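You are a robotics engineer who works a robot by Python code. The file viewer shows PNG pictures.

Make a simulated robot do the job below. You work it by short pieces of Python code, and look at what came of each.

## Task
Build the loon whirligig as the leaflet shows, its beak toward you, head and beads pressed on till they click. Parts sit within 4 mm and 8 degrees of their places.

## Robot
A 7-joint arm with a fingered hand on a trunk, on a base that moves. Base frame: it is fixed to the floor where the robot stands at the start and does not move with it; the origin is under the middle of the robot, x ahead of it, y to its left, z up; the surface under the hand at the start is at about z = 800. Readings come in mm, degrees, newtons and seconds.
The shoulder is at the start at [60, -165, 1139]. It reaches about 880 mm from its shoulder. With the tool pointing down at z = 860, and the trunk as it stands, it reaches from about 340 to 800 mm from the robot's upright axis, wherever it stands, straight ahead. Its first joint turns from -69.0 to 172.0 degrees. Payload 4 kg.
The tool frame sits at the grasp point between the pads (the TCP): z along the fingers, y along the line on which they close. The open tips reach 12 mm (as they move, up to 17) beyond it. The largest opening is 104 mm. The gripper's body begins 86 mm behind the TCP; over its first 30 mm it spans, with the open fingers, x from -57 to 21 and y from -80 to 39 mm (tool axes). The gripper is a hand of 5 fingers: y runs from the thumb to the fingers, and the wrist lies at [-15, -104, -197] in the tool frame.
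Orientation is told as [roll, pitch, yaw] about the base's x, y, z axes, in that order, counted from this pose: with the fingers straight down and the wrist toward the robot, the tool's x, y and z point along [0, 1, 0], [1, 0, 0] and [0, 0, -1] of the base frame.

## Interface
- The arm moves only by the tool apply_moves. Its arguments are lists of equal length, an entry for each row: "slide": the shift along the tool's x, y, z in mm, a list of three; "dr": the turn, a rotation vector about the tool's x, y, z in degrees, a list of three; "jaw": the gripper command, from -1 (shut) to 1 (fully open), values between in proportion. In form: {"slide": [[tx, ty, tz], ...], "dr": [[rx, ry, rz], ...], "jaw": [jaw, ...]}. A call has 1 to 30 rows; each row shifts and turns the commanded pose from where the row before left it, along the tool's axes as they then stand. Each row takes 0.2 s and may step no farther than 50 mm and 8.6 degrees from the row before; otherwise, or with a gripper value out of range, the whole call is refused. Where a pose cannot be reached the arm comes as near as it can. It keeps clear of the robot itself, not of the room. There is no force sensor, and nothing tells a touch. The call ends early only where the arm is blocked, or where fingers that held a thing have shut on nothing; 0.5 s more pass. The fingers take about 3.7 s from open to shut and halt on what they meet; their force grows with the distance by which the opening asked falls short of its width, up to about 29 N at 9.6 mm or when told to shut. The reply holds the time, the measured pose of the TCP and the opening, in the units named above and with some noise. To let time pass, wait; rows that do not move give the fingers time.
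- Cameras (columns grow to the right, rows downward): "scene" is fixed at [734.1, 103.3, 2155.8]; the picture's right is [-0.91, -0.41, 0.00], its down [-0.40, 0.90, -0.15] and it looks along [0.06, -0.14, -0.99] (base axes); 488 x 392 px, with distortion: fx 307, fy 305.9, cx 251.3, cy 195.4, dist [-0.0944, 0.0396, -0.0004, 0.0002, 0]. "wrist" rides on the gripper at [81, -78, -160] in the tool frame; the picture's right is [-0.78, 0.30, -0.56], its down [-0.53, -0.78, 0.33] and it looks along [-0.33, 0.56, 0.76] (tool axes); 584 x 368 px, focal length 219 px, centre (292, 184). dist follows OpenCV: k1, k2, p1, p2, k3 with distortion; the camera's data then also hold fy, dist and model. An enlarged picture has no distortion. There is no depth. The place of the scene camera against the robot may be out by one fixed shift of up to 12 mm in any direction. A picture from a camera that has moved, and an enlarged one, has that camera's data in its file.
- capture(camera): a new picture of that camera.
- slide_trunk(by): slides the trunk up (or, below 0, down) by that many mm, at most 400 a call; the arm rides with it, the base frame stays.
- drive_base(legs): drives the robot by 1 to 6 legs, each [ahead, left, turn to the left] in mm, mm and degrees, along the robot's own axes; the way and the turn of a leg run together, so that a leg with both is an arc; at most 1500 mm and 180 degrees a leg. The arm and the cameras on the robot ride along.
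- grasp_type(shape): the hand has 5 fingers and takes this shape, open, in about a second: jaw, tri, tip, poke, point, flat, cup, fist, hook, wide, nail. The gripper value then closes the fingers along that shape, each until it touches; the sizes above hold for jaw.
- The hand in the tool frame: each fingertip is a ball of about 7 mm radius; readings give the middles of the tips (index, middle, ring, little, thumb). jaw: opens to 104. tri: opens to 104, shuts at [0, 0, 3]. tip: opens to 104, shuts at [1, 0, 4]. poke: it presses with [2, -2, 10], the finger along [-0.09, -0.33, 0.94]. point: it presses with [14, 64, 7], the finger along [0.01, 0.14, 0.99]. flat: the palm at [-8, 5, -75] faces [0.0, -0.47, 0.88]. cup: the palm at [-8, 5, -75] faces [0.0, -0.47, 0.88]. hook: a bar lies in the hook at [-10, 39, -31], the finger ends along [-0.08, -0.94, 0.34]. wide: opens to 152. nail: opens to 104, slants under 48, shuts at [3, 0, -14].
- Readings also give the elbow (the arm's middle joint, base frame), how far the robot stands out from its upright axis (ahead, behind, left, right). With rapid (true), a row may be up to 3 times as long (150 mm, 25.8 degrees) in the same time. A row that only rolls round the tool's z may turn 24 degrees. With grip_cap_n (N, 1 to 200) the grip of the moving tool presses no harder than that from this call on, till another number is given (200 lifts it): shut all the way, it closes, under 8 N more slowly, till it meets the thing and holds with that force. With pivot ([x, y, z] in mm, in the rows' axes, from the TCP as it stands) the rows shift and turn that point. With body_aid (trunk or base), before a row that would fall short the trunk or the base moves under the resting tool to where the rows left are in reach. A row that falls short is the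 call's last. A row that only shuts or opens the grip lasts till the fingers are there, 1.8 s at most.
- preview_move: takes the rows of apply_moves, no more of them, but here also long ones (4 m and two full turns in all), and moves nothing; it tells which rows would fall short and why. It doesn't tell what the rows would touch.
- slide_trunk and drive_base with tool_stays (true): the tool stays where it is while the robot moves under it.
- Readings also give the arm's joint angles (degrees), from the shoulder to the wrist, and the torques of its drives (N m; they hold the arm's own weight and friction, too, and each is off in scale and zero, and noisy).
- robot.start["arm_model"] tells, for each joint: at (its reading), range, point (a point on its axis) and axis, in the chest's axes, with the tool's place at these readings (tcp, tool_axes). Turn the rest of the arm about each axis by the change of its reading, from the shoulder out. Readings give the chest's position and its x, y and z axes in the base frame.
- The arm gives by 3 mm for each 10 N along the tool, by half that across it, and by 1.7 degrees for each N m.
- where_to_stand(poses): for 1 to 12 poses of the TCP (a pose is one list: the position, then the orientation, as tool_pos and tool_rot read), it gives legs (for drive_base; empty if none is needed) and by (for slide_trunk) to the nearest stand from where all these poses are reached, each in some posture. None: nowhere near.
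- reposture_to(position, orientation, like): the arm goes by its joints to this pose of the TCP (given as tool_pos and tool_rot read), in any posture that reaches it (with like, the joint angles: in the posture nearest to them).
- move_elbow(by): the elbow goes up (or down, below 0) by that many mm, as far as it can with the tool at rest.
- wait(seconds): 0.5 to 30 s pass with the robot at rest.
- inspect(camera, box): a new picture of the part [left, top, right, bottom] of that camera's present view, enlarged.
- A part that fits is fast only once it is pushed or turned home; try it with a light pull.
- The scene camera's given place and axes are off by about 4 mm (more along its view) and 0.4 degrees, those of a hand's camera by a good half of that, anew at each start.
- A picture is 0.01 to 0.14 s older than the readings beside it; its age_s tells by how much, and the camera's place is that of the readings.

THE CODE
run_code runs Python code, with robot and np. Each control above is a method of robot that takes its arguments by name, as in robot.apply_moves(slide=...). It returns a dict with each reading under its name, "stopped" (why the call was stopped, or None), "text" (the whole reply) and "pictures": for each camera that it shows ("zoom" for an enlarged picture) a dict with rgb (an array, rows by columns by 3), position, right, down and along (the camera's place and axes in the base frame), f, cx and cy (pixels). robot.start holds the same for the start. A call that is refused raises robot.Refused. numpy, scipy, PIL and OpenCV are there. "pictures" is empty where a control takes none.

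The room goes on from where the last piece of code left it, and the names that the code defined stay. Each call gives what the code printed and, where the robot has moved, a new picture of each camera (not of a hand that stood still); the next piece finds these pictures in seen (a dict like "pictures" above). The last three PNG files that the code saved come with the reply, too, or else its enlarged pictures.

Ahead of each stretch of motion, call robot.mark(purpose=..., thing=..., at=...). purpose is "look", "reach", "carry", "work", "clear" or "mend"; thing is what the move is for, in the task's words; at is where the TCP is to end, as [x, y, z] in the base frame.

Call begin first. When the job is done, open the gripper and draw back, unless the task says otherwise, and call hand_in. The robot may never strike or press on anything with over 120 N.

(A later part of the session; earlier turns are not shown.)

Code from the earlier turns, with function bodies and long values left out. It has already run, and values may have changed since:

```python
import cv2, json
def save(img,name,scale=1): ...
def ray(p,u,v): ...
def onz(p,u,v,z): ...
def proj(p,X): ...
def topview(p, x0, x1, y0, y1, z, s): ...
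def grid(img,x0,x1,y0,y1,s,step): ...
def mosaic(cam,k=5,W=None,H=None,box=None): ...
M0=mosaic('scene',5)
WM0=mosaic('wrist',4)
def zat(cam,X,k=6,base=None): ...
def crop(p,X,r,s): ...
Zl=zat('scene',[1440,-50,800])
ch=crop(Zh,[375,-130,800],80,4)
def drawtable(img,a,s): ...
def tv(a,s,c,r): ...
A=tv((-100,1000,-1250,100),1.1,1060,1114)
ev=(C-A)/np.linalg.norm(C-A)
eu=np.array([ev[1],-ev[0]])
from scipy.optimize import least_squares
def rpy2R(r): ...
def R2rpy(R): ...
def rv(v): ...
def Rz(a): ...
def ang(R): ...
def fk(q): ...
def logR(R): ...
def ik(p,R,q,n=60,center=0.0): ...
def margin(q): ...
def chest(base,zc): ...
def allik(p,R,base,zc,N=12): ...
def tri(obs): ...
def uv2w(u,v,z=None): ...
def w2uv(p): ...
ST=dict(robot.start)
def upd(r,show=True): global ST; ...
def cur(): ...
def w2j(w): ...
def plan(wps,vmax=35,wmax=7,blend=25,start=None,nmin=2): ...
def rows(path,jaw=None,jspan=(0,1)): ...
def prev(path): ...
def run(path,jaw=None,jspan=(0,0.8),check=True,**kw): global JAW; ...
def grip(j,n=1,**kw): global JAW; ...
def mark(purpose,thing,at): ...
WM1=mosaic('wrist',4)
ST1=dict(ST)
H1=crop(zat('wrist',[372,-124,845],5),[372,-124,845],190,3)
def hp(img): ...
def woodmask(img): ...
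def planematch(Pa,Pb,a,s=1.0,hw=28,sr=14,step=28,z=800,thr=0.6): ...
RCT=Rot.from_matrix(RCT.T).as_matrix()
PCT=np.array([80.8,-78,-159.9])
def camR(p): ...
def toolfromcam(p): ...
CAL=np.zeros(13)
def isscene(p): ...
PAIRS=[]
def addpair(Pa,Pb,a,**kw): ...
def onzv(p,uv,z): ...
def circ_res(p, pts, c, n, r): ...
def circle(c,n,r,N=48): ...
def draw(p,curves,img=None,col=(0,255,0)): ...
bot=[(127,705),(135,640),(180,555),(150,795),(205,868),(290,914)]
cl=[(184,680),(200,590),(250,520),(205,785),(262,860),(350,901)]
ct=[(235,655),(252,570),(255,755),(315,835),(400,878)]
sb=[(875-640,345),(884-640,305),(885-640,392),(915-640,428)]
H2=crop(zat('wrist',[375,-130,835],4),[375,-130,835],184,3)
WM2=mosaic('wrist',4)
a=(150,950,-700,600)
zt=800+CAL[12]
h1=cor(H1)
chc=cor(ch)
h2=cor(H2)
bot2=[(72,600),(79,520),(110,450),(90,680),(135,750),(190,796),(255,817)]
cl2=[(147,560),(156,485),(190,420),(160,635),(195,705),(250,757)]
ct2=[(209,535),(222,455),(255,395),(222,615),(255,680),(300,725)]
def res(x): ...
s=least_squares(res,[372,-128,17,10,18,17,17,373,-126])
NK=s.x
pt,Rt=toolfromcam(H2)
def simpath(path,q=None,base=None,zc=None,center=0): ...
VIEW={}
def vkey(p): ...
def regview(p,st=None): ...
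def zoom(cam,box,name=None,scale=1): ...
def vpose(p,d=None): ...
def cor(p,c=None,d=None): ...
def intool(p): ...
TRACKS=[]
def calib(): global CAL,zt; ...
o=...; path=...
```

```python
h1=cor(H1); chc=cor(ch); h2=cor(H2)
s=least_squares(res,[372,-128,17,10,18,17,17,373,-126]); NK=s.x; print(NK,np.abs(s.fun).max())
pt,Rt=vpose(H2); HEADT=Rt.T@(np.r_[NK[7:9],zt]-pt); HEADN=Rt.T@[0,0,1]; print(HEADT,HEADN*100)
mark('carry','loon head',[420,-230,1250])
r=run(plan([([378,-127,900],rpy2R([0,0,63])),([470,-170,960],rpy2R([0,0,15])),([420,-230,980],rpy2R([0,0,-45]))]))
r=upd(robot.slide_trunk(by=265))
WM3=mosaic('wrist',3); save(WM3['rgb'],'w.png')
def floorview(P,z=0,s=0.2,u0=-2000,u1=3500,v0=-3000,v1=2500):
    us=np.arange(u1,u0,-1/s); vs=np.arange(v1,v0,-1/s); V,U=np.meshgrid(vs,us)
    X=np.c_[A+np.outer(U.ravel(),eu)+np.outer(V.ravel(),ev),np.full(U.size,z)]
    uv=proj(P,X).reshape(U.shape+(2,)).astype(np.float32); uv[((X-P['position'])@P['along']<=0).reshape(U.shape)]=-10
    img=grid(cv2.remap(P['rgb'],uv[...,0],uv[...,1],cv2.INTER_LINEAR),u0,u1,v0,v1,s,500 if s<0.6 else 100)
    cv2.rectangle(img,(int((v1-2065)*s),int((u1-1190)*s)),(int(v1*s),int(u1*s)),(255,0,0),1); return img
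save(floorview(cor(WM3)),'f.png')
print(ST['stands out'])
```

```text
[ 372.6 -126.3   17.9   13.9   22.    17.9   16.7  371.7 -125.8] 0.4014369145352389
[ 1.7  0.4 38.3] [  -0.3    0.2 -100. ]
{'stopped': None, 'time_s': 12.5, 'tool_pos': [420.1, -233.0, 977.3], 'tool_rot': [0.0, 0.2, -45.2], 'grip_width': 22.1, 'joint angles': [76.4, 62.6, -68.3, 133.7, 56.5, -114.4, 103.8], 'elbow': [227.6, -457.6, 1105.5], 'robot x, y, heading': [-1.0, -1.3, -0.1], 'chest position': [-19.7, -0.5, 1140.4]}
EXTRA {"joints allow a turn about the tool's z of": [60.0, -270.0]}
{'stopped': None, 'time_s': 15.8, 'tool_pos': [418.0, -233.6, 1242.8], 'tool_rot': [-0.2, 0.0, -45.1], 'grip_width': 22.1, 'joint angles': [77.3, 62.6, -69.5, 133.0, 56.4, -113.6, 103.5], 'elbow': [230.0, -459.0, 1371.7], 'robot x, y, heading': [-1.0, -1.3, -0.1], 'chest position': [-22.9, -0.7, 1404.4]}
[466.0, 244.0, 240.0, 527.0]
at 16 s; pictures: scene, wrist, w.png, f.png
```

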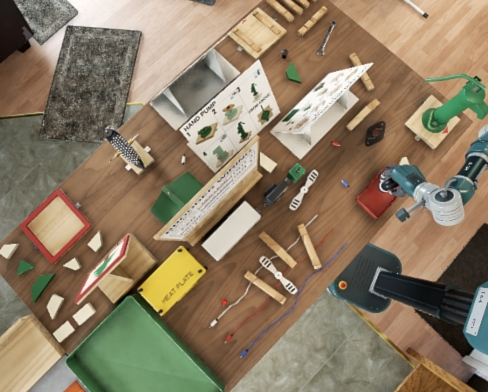

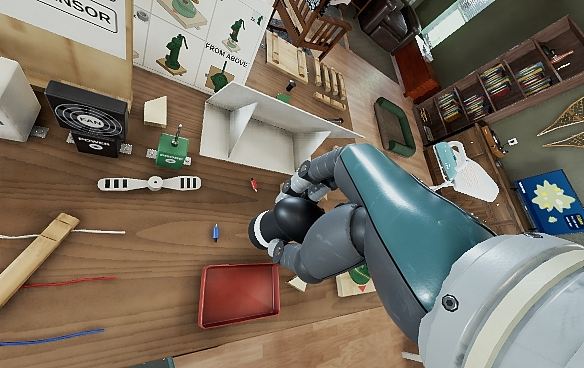

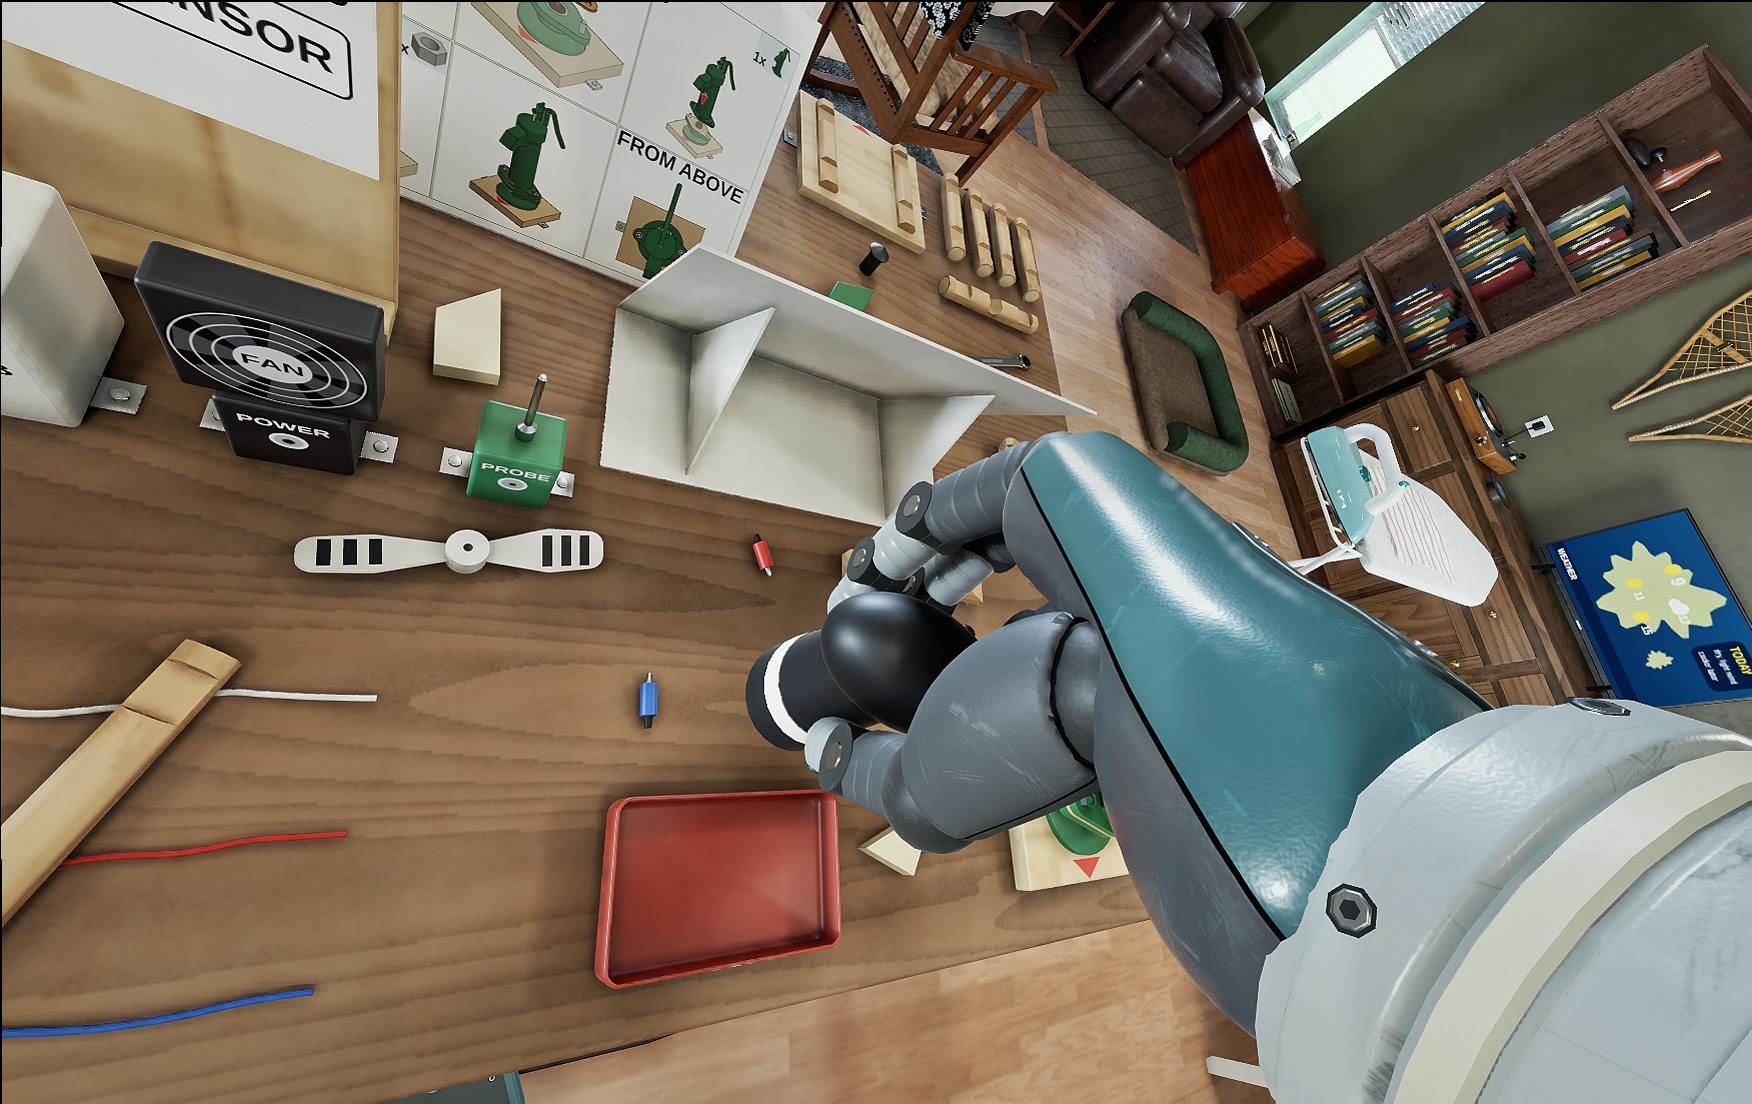

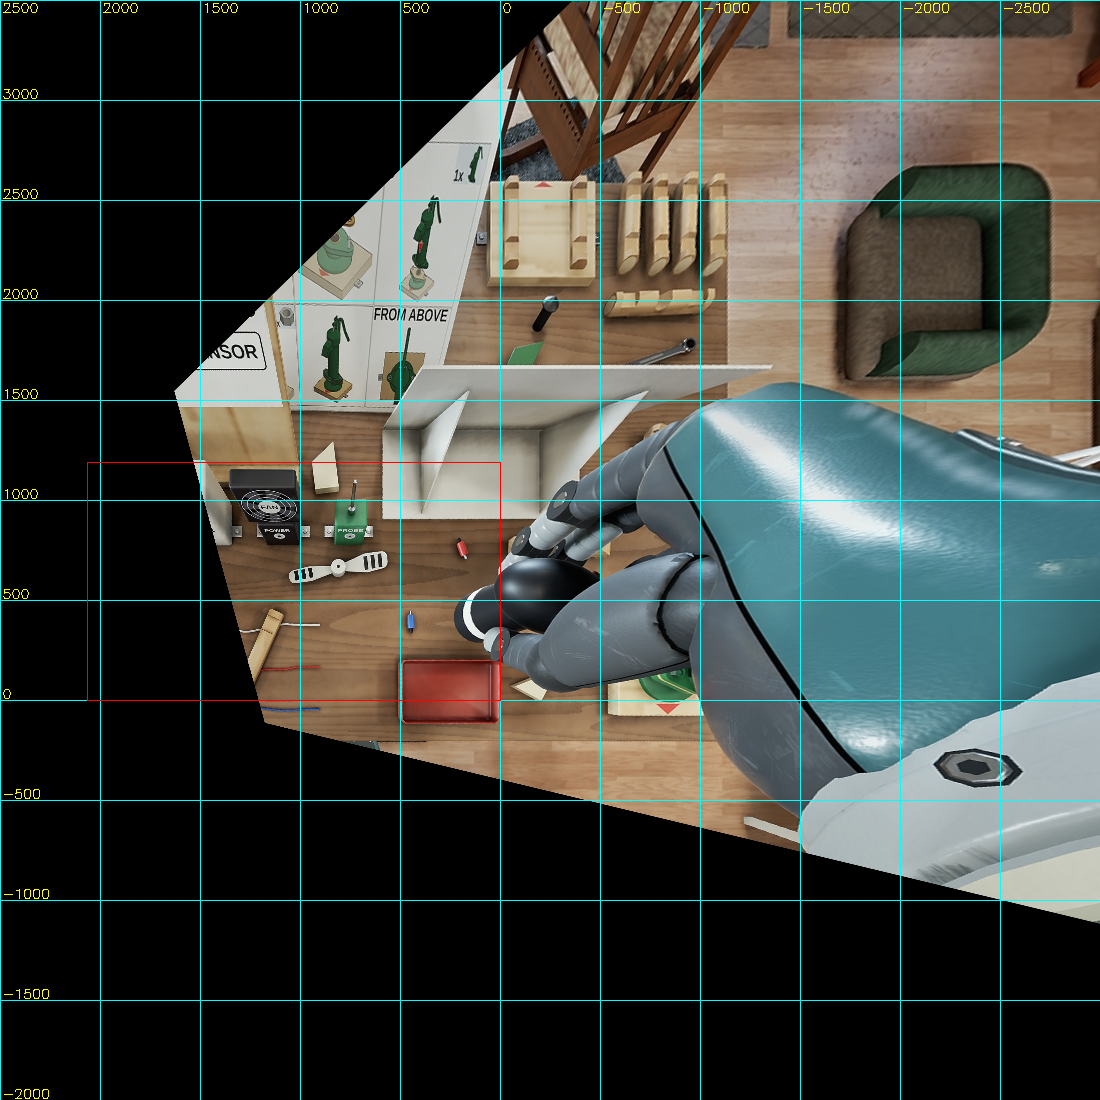

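```python
def legs_to(targets,start=None):
    x,y,h=start or ST['robot x, y, heading']; L=[]
    for u,v,h2 in targets:
        t=uv2w(u,v); d=Rz(-h)[:2,:2]@(t-[x,y]); dh=(h2-h+180)%360-180; th=np.radians(dh)
        if abs(th)>1e-4: d=Rz(-dh/2)[:2,:2]@d*(th/2)/np.sin(th/2)
        L.append([float(round(d[0],1)),float(round(d[1],1)),float(round(dh,2))]); x,y=t; h=h2
    return L
def drive(targets,**kw):
    L=legs_to(targets); print(L); r=upd(robot.drive_base(legs=L,**kw)); print('base uv',w2uv(ST['robot x, y, heading']),'tool uv',w2uv(ST['tool_pos'])); return r
def tcp_after(u,v,h):
    x,y,h0=ST['robot x, y, heading']; return np.r_[uv2w(u,v),0]+Rz(h-h0)@(np.array(ST['tool_pos'])-[x,y,0])
mark('carry','loon head',tcp_after(-430,0,0))
r=drive([(-430,0,0)])
WM4=mosaic('wrist',3); save(WM4['rgb'],'w.png'); save(floorview(cor(WM4)),'f.png')
```

```text
[[-415.0, -715.1, 0.1]]
{'stopped': None, 'time_s': 21.2, 'tool_pos': [10.3, -947.8, 1240.7], 'tool_rot': [0.0, 0.3, -44.6], 'grip_width': 22.4, 'joint angles': [78.1, 63.5, -68.2, 137.2, 58.5, -116.0, 106.2], 'elbow': [-183.3, -1177.0, 1375.2], 'robot x, y, heading': [-410.9, -714.8, 0.2], 'chest position': [-410.3, -720.9, 1402.2]}
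base uv [-425.1    3.1    0.2] tool uv [  50.5  -71.1 1240.7]
at 21 s; pictures: scene, wrist, w.png, f.png
```

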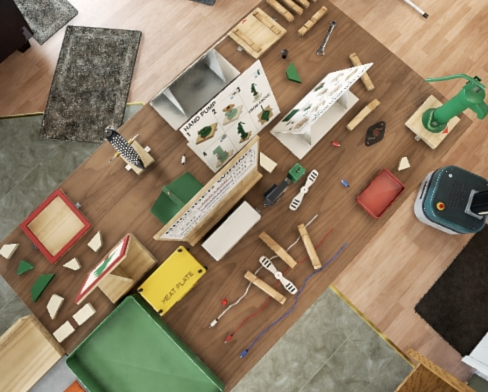

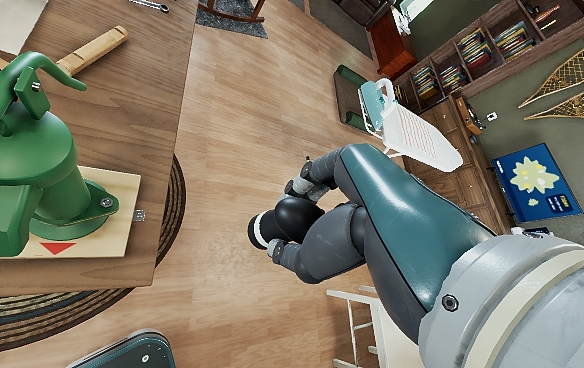

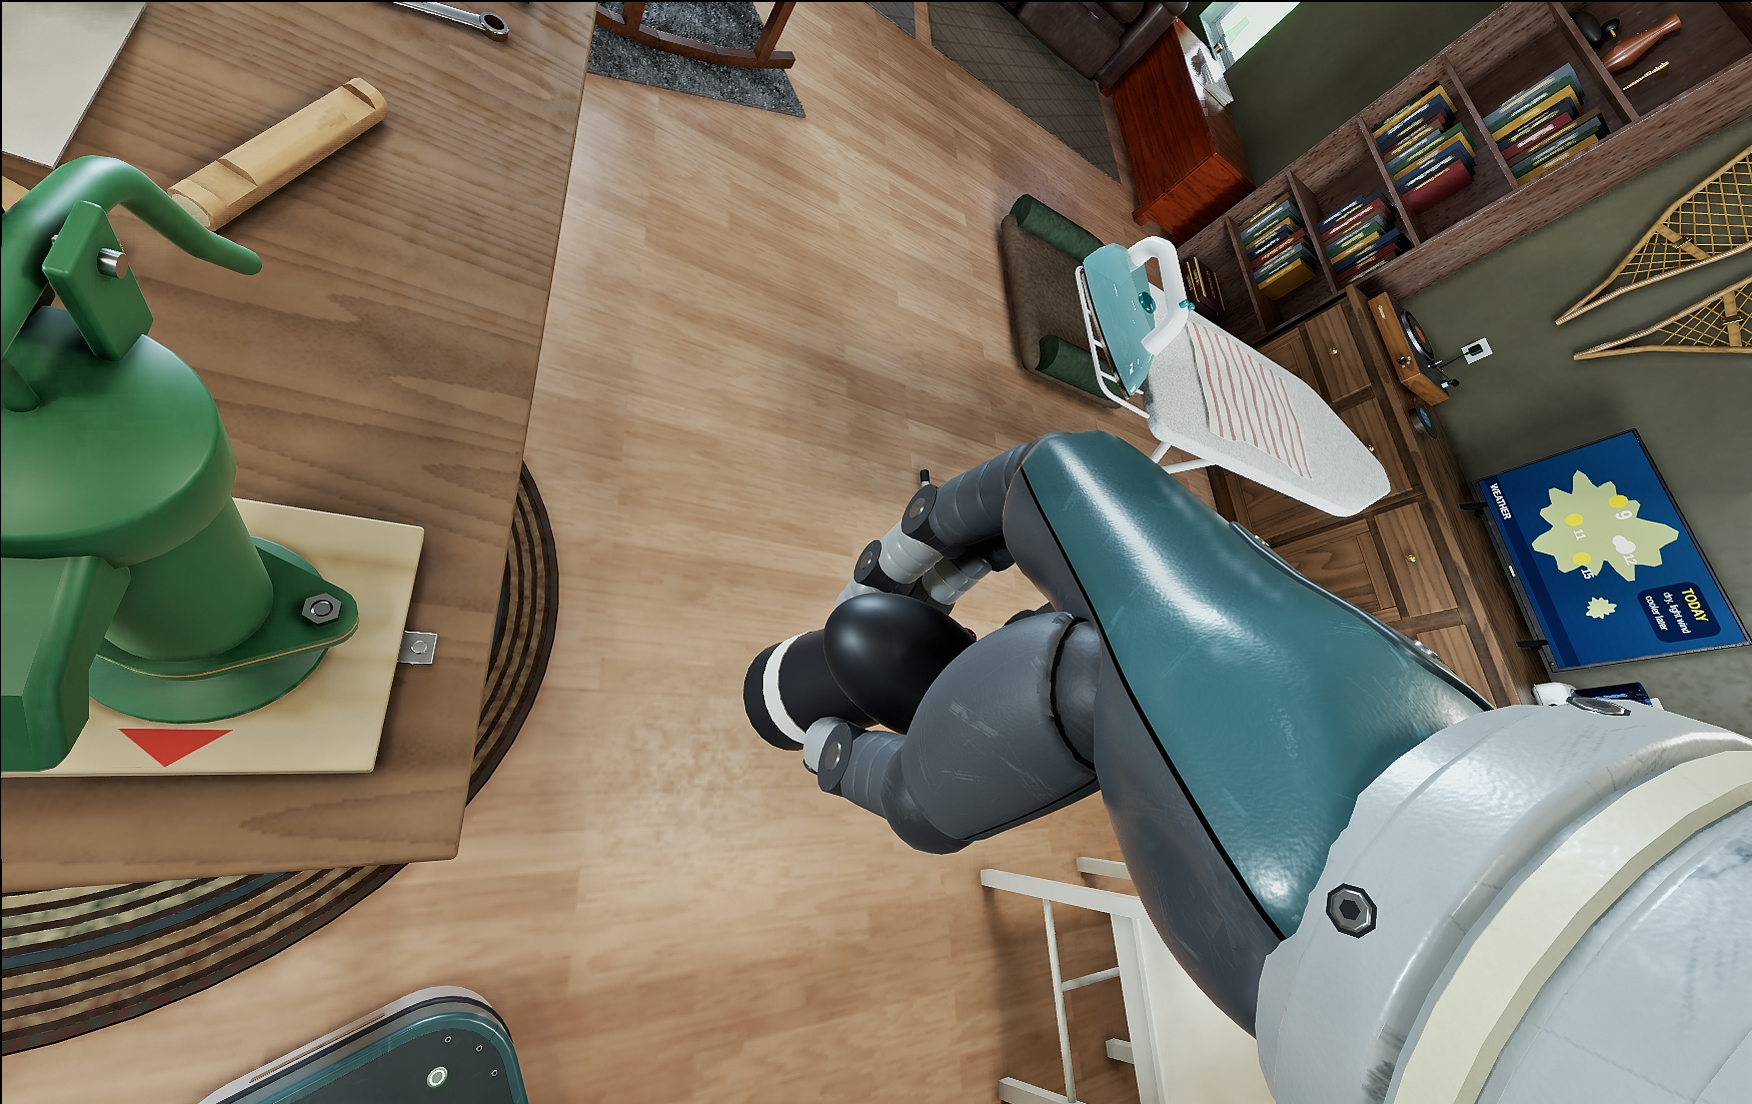

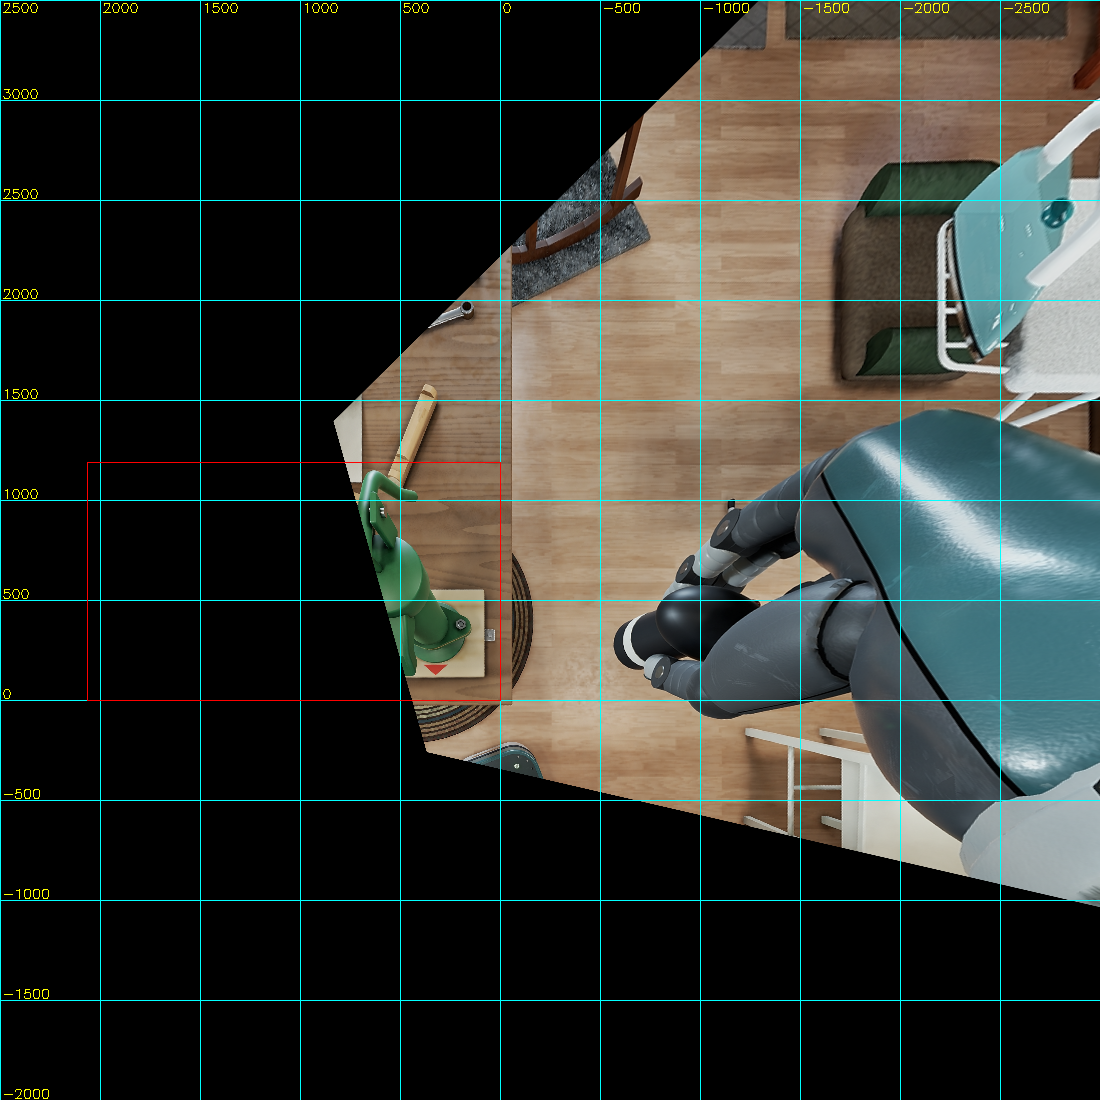

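```python
HM=np.array([(245,228),(345,143),(375,145),(497,235),(584,245),(584,368),(420,368),(365,265),(310,287)],np.float32)
def camat(pt,Rt):
    Rc=Rt@RCT; return dict(position=pt+Rt@PCT,right=Rc[:,0],down=Rc[:,1],along=Rc[:,2],f=219.1,cx=292,cy=184,cor=True)
def vis(cam,X):
    X=np.atleast_2d(X); U=proj(cam,X); z=(X-cam['position'])@cam['along']
    return np.array([zz>0 and 0<u<584 and 0<v<368 and cv2.pointPolygonTest(HM,(float(u),float(v)),False)<0 for (u,v),zz in zip(U,z)])
LF=np.array([uv2w(1177-t*120,v,800+t*300) for t in (0,.33,.66,1) for v in (620,760,900,1030)])
pr=Rz(-ST['robot x, y, heading'][2])@(np.array(ST['tool_pos'])-np.r_[ST['robot x, y, heading'][:2],0]); Rr=Rz(-ST['robot x, y, heading'][2])@cur()[1]
for u in (1620,1720):
  for v in (-300,-100,100,300,500,700,900):
    o=[]
    for h in (120,140,160,180):
        cam=camat(uv2w(u,v,0)+Rz(h)@pr,Rz(h)@Rr); d=cam['position']-LF.mean(0); n=np.r_[eu*0.93,0.37]
        o.append((h,int(vis(cam,LF).sum()),int(np.degrees(np.arcsin(d@n/np.linalg.norm(d)))),int(np.linalg.norm(d))))
    print(u,v,o)
```

```text
1620 -300 [(120, 9, 26, 922), (140, 16, 17, 989), (160, 8, 12, 1105), (180, 2, 10, 1243)]
1620 -100 [(120, 11, 32, 765), (140, 16, 21, 819), (160, 6, 15, 926), (180, 1, 12, 1060)]
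1620 100 [(120, 12, 39, 633), (140, 16, 27, 666), (160, 5, 18, 759), (180, 0, 14, 884)]
1620 300 [(120, 9, 48, 544), (140, 16, 33, 545), (160, 8, 23, 612), (180, 1, 18, 720)]
1620 500 [(120, 5, 51, 521), (140, 13, 39, 480), (160, 12, 28, 502), (180, 5, 22, 579)]
1620 700 [(120, 1, 45, 571), (140, 6, 38, 493), (160, 12, 31, 458), (180, 11, 27, 482)]
1620 900 [(120, 0, 36, 679), (140, 1, 31, 579), (160, 6, 28, 498), (180, 12, 29, 458)]
1720 -300 [(120, 7, 31, 955), (140, 16, 23, 1009), (160, 10, 17, 1116), (180, 4, 14, 1253)]
1720 -100 [(120, 8, 38, 804), (140, 16, 28, 843), (160, 8, 20, 940), (180, 3, 17, 1071)]
1720 100 [(120, 9, 47, 680), (140, 16, 34, 695), (160, 11, 25, 776), (180, 2, 20, 896)]
1720 300 [(120, 6, 56, 598), (140, 16, 43, 580), (160, 14, 31, 633), (180, 0, 25, 735)]
1720 500 [(120, 2, 59, 577), (140, 11, 49, 519), (160, 16, 39, 527), (180, 5, 32, 598)]
1720 700 [(120, 0, 53, 623), (140, 5, 48, 531), (160, 12, 43, 486), (180, 12, 39, 505)]
1720 900 [(120, 0, 43, 723), (140, 0, 40, 612), (160, 6, 39, 523), (180, 12, 41, 482)]
at 21 s; pictures: none, as the robot has not moved
```

```python
mark('carry','loon head',tcp_after(1640,300,135))
r=drive([(0,-430,80),(1190,-450,80),(1640,0,135),(1640,300,135)])
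WM5=mosaic('wrist',4); save(WM5['rgb'],'w.png',0.8)
```

```text
[[-178.4, -634.2, 79.8], [-227.8, -1168.2, 0.0], [85.5, -656.0, 55.0], [126.4, -272.1, 0.0]]
{'stopped': None, 'time_s': 41.0, 'tool_pos': [1501.8, -660.1, 1240.2], 'tool_rot': [0.1, 0.3, 90.4], 'grip_width': 21.3, 'joint angles': [78.0, 63.7, -68.2, 137.2, 58.5, -115.8, 106.2], 'elbow': [1800.7, -638.4, 1375.2], 'robot x, y, heading': [1636.0, -1128.0, 135.9], 'chest position': [1640.5, -1119.5, 1403.7]}
EXTRA {'cut short': 'leg 1, 3'}
base uv [1639.3  317.6  135.9] tool uv [1352.7  711.  1240.2]
at 41 s; pictures: scene, wrist, w.png
```

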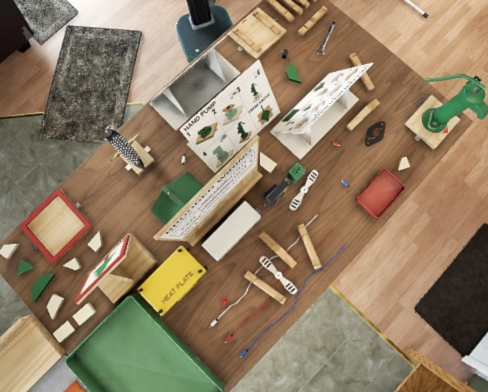

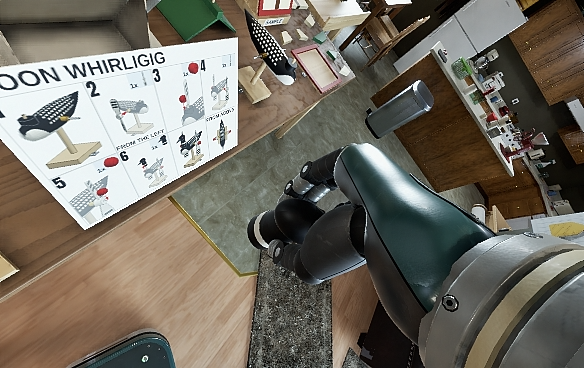

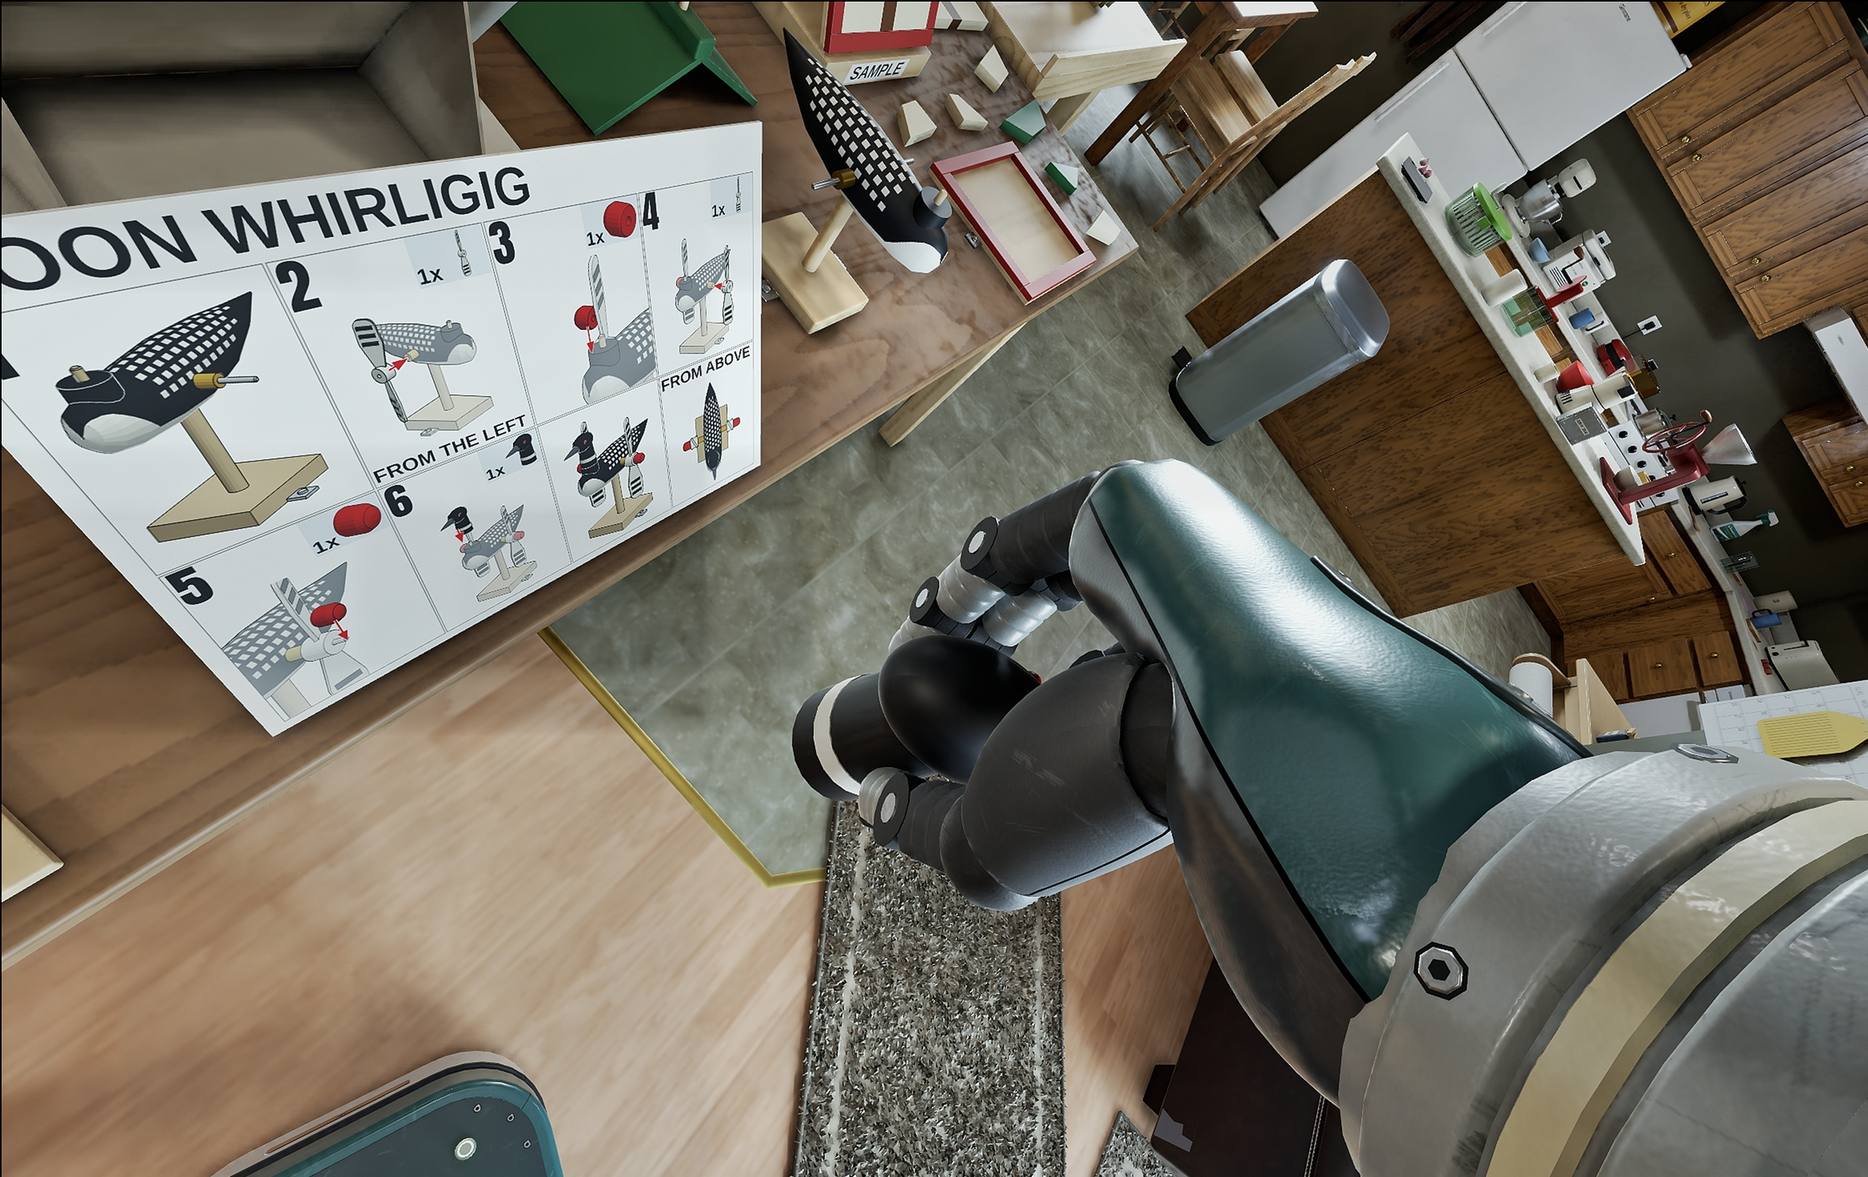

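```python
print(r['text'])
LM=mosaic('wrist',6,box=[0,0,320,240]); LMc=cor(LM)
f8=1/0.8
w5=cor(WM5)
bl=onz(w5,273*f8,736*f8,803); br=onz(w5,760*f8,463*f8,803); print(w2uv(bl),w2uv(br))
def onplane(p,u,v,P0,n):
    o,d=ray(p,u,v); return o+d*((np.array(P0)-o)@n)/(d@n)
EU=np.r_[eu,0]; EV=np.r_[ev,0]; EZ=np.array([0,0,1.])
tr=onplane(w5,761*f8,123*f8,br,EV); print(w2uv(tr))
up=tr-br; rt=br-bl
def rect(p,O,ex,ey,w,h,s):
    X,Y=np.meshgrid(np.arange(0,w,1/s),np.arange(0,h,1/s))
    uv=proj(p,O+np.outer(X.ravel(),ex)+np.outer(Y.ravel(),ey)).reshape(X.shape+(2,)).astype(np.float32)
    return cv2.remap(p['rgb'],uv[...,0],uv[...,1],cv2.INTER_CUBIC)
nrm=np.linalg.norm
LI=rect(LMc,bl+up,rt/nrm(rt),-up/nrm(up),nrm(rt),nrm(up),9); print(LI.shape)
save(LI,'l0.png',0.45); h,w=LI.shape[:2]
save(LI[int(h*.09):int(h*.57),int(w*.24):],'l1.png',0.7); save(LI[int(h*.53):,int(w*.24):],'l2.png',0.7)
```

```text
time_s: 41.0
tool_pos: [1501.8, -660.1, 1240.2]
tool_rot: [0.1, 0.3, 90.4]
grip_width: 21.3
shape: tri
fingertips: [[7.6, 19.6, 4.4], [-8.9, 18.0, 4.4], [-25.1, -4.1, -65.2], [-36.7, -4.9, -71.4], [-0.5, -22.5, 2.7]]
joint angles: [78.0, 63.7, -68.2, 137.2, 58.5, -115.8, 106.2]
joint torques: [16.93, 0.52, 7.29, 1.21, -0.67, -0.5, 0.09]
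elbow: [1800.7, -638.4, 1375.2]
trunk travel left (down, up): [-898.0, 12.0]
robot x, y, heading: [1636.0, -1128.0, 135.9]
stands out: [468.0, 240.0, 240.0, 534.0]
chest position: [1640.5, -1119.5, 1403.7]
chest axes: [[-0.7149, 0.6992, -0.0019], [-0.6992, -0.7149, 0.0034], [0.001, 0.0038, 1.0]]
cut short: leg 1, 3
[1169.1  613.8  803. ] [1179.1 1036.1  803. ]
[1032.5 1036.1 1065.2]
(2704, 3802, 3)
at 41 s; pictures: l0.png
```

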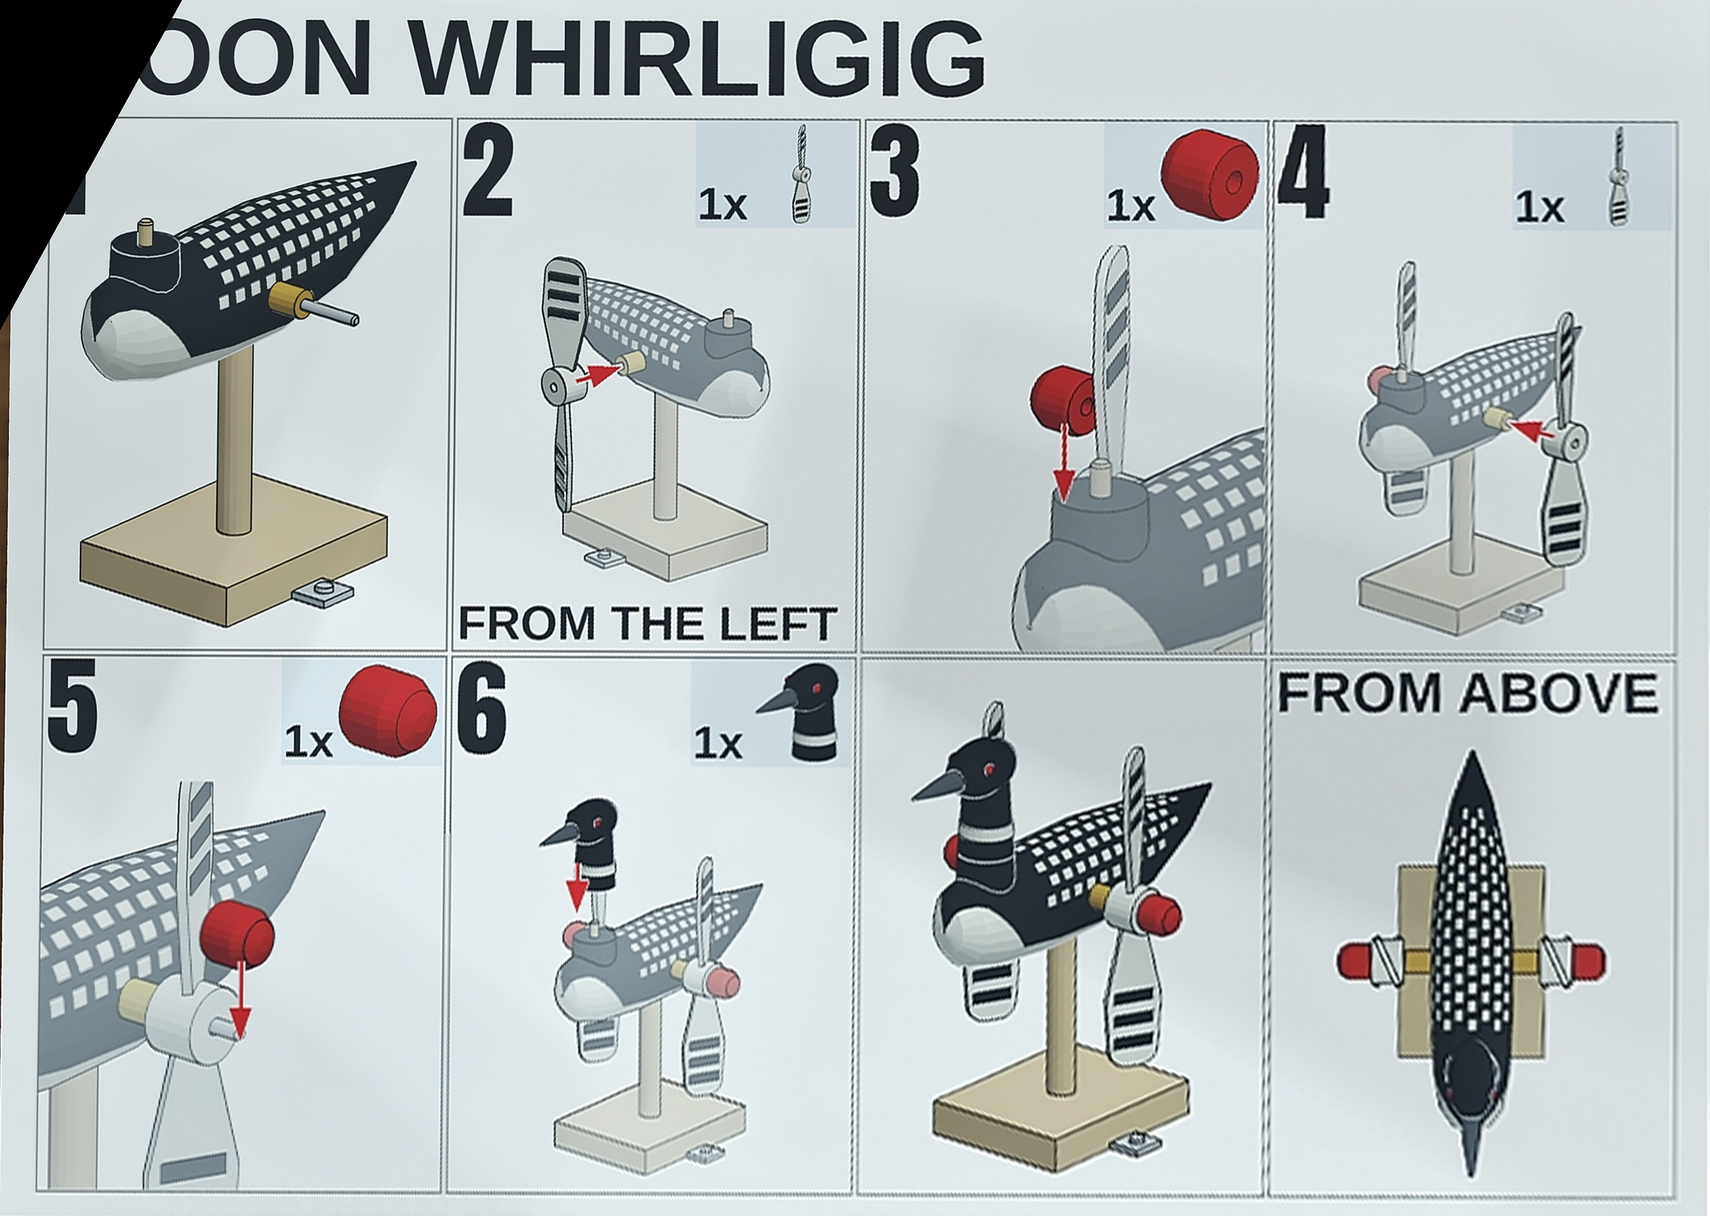

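```python
addpair(WM5,M0,(1000,1800,-1100,400))
L5=crop(zat('wrist',uv2w(1040,1240,960),5),uv2w(1040,1240,960),184,3); 
Ls=crop(Zl,uv2w(1030,1250,960),170,3.25)
save(np.hstack([L5['rgb'],Ls['rgb'][:1104]]),'l.png',0.9)
H5=crop(zoom('wrist',[283-73,225-46,283+73,225+46]),vpose(WM5)[0]+vpose(WM5)[1]@[0,0,5],184,3)
ht=intool(H5)
def headcurves(c,n): return [circle(c+n*h,n,r_) for h,r_ in ((0,NK[2]),(NK[3],NK[5]),(NK[4],NK[6]))]
save(draw(ht,headcurves(HEADT,HEADN)),'h.png')
```

```text
matches 1 [-2.8  5.4  0. ]
at 41 s; pictures: l.png, h.png
```

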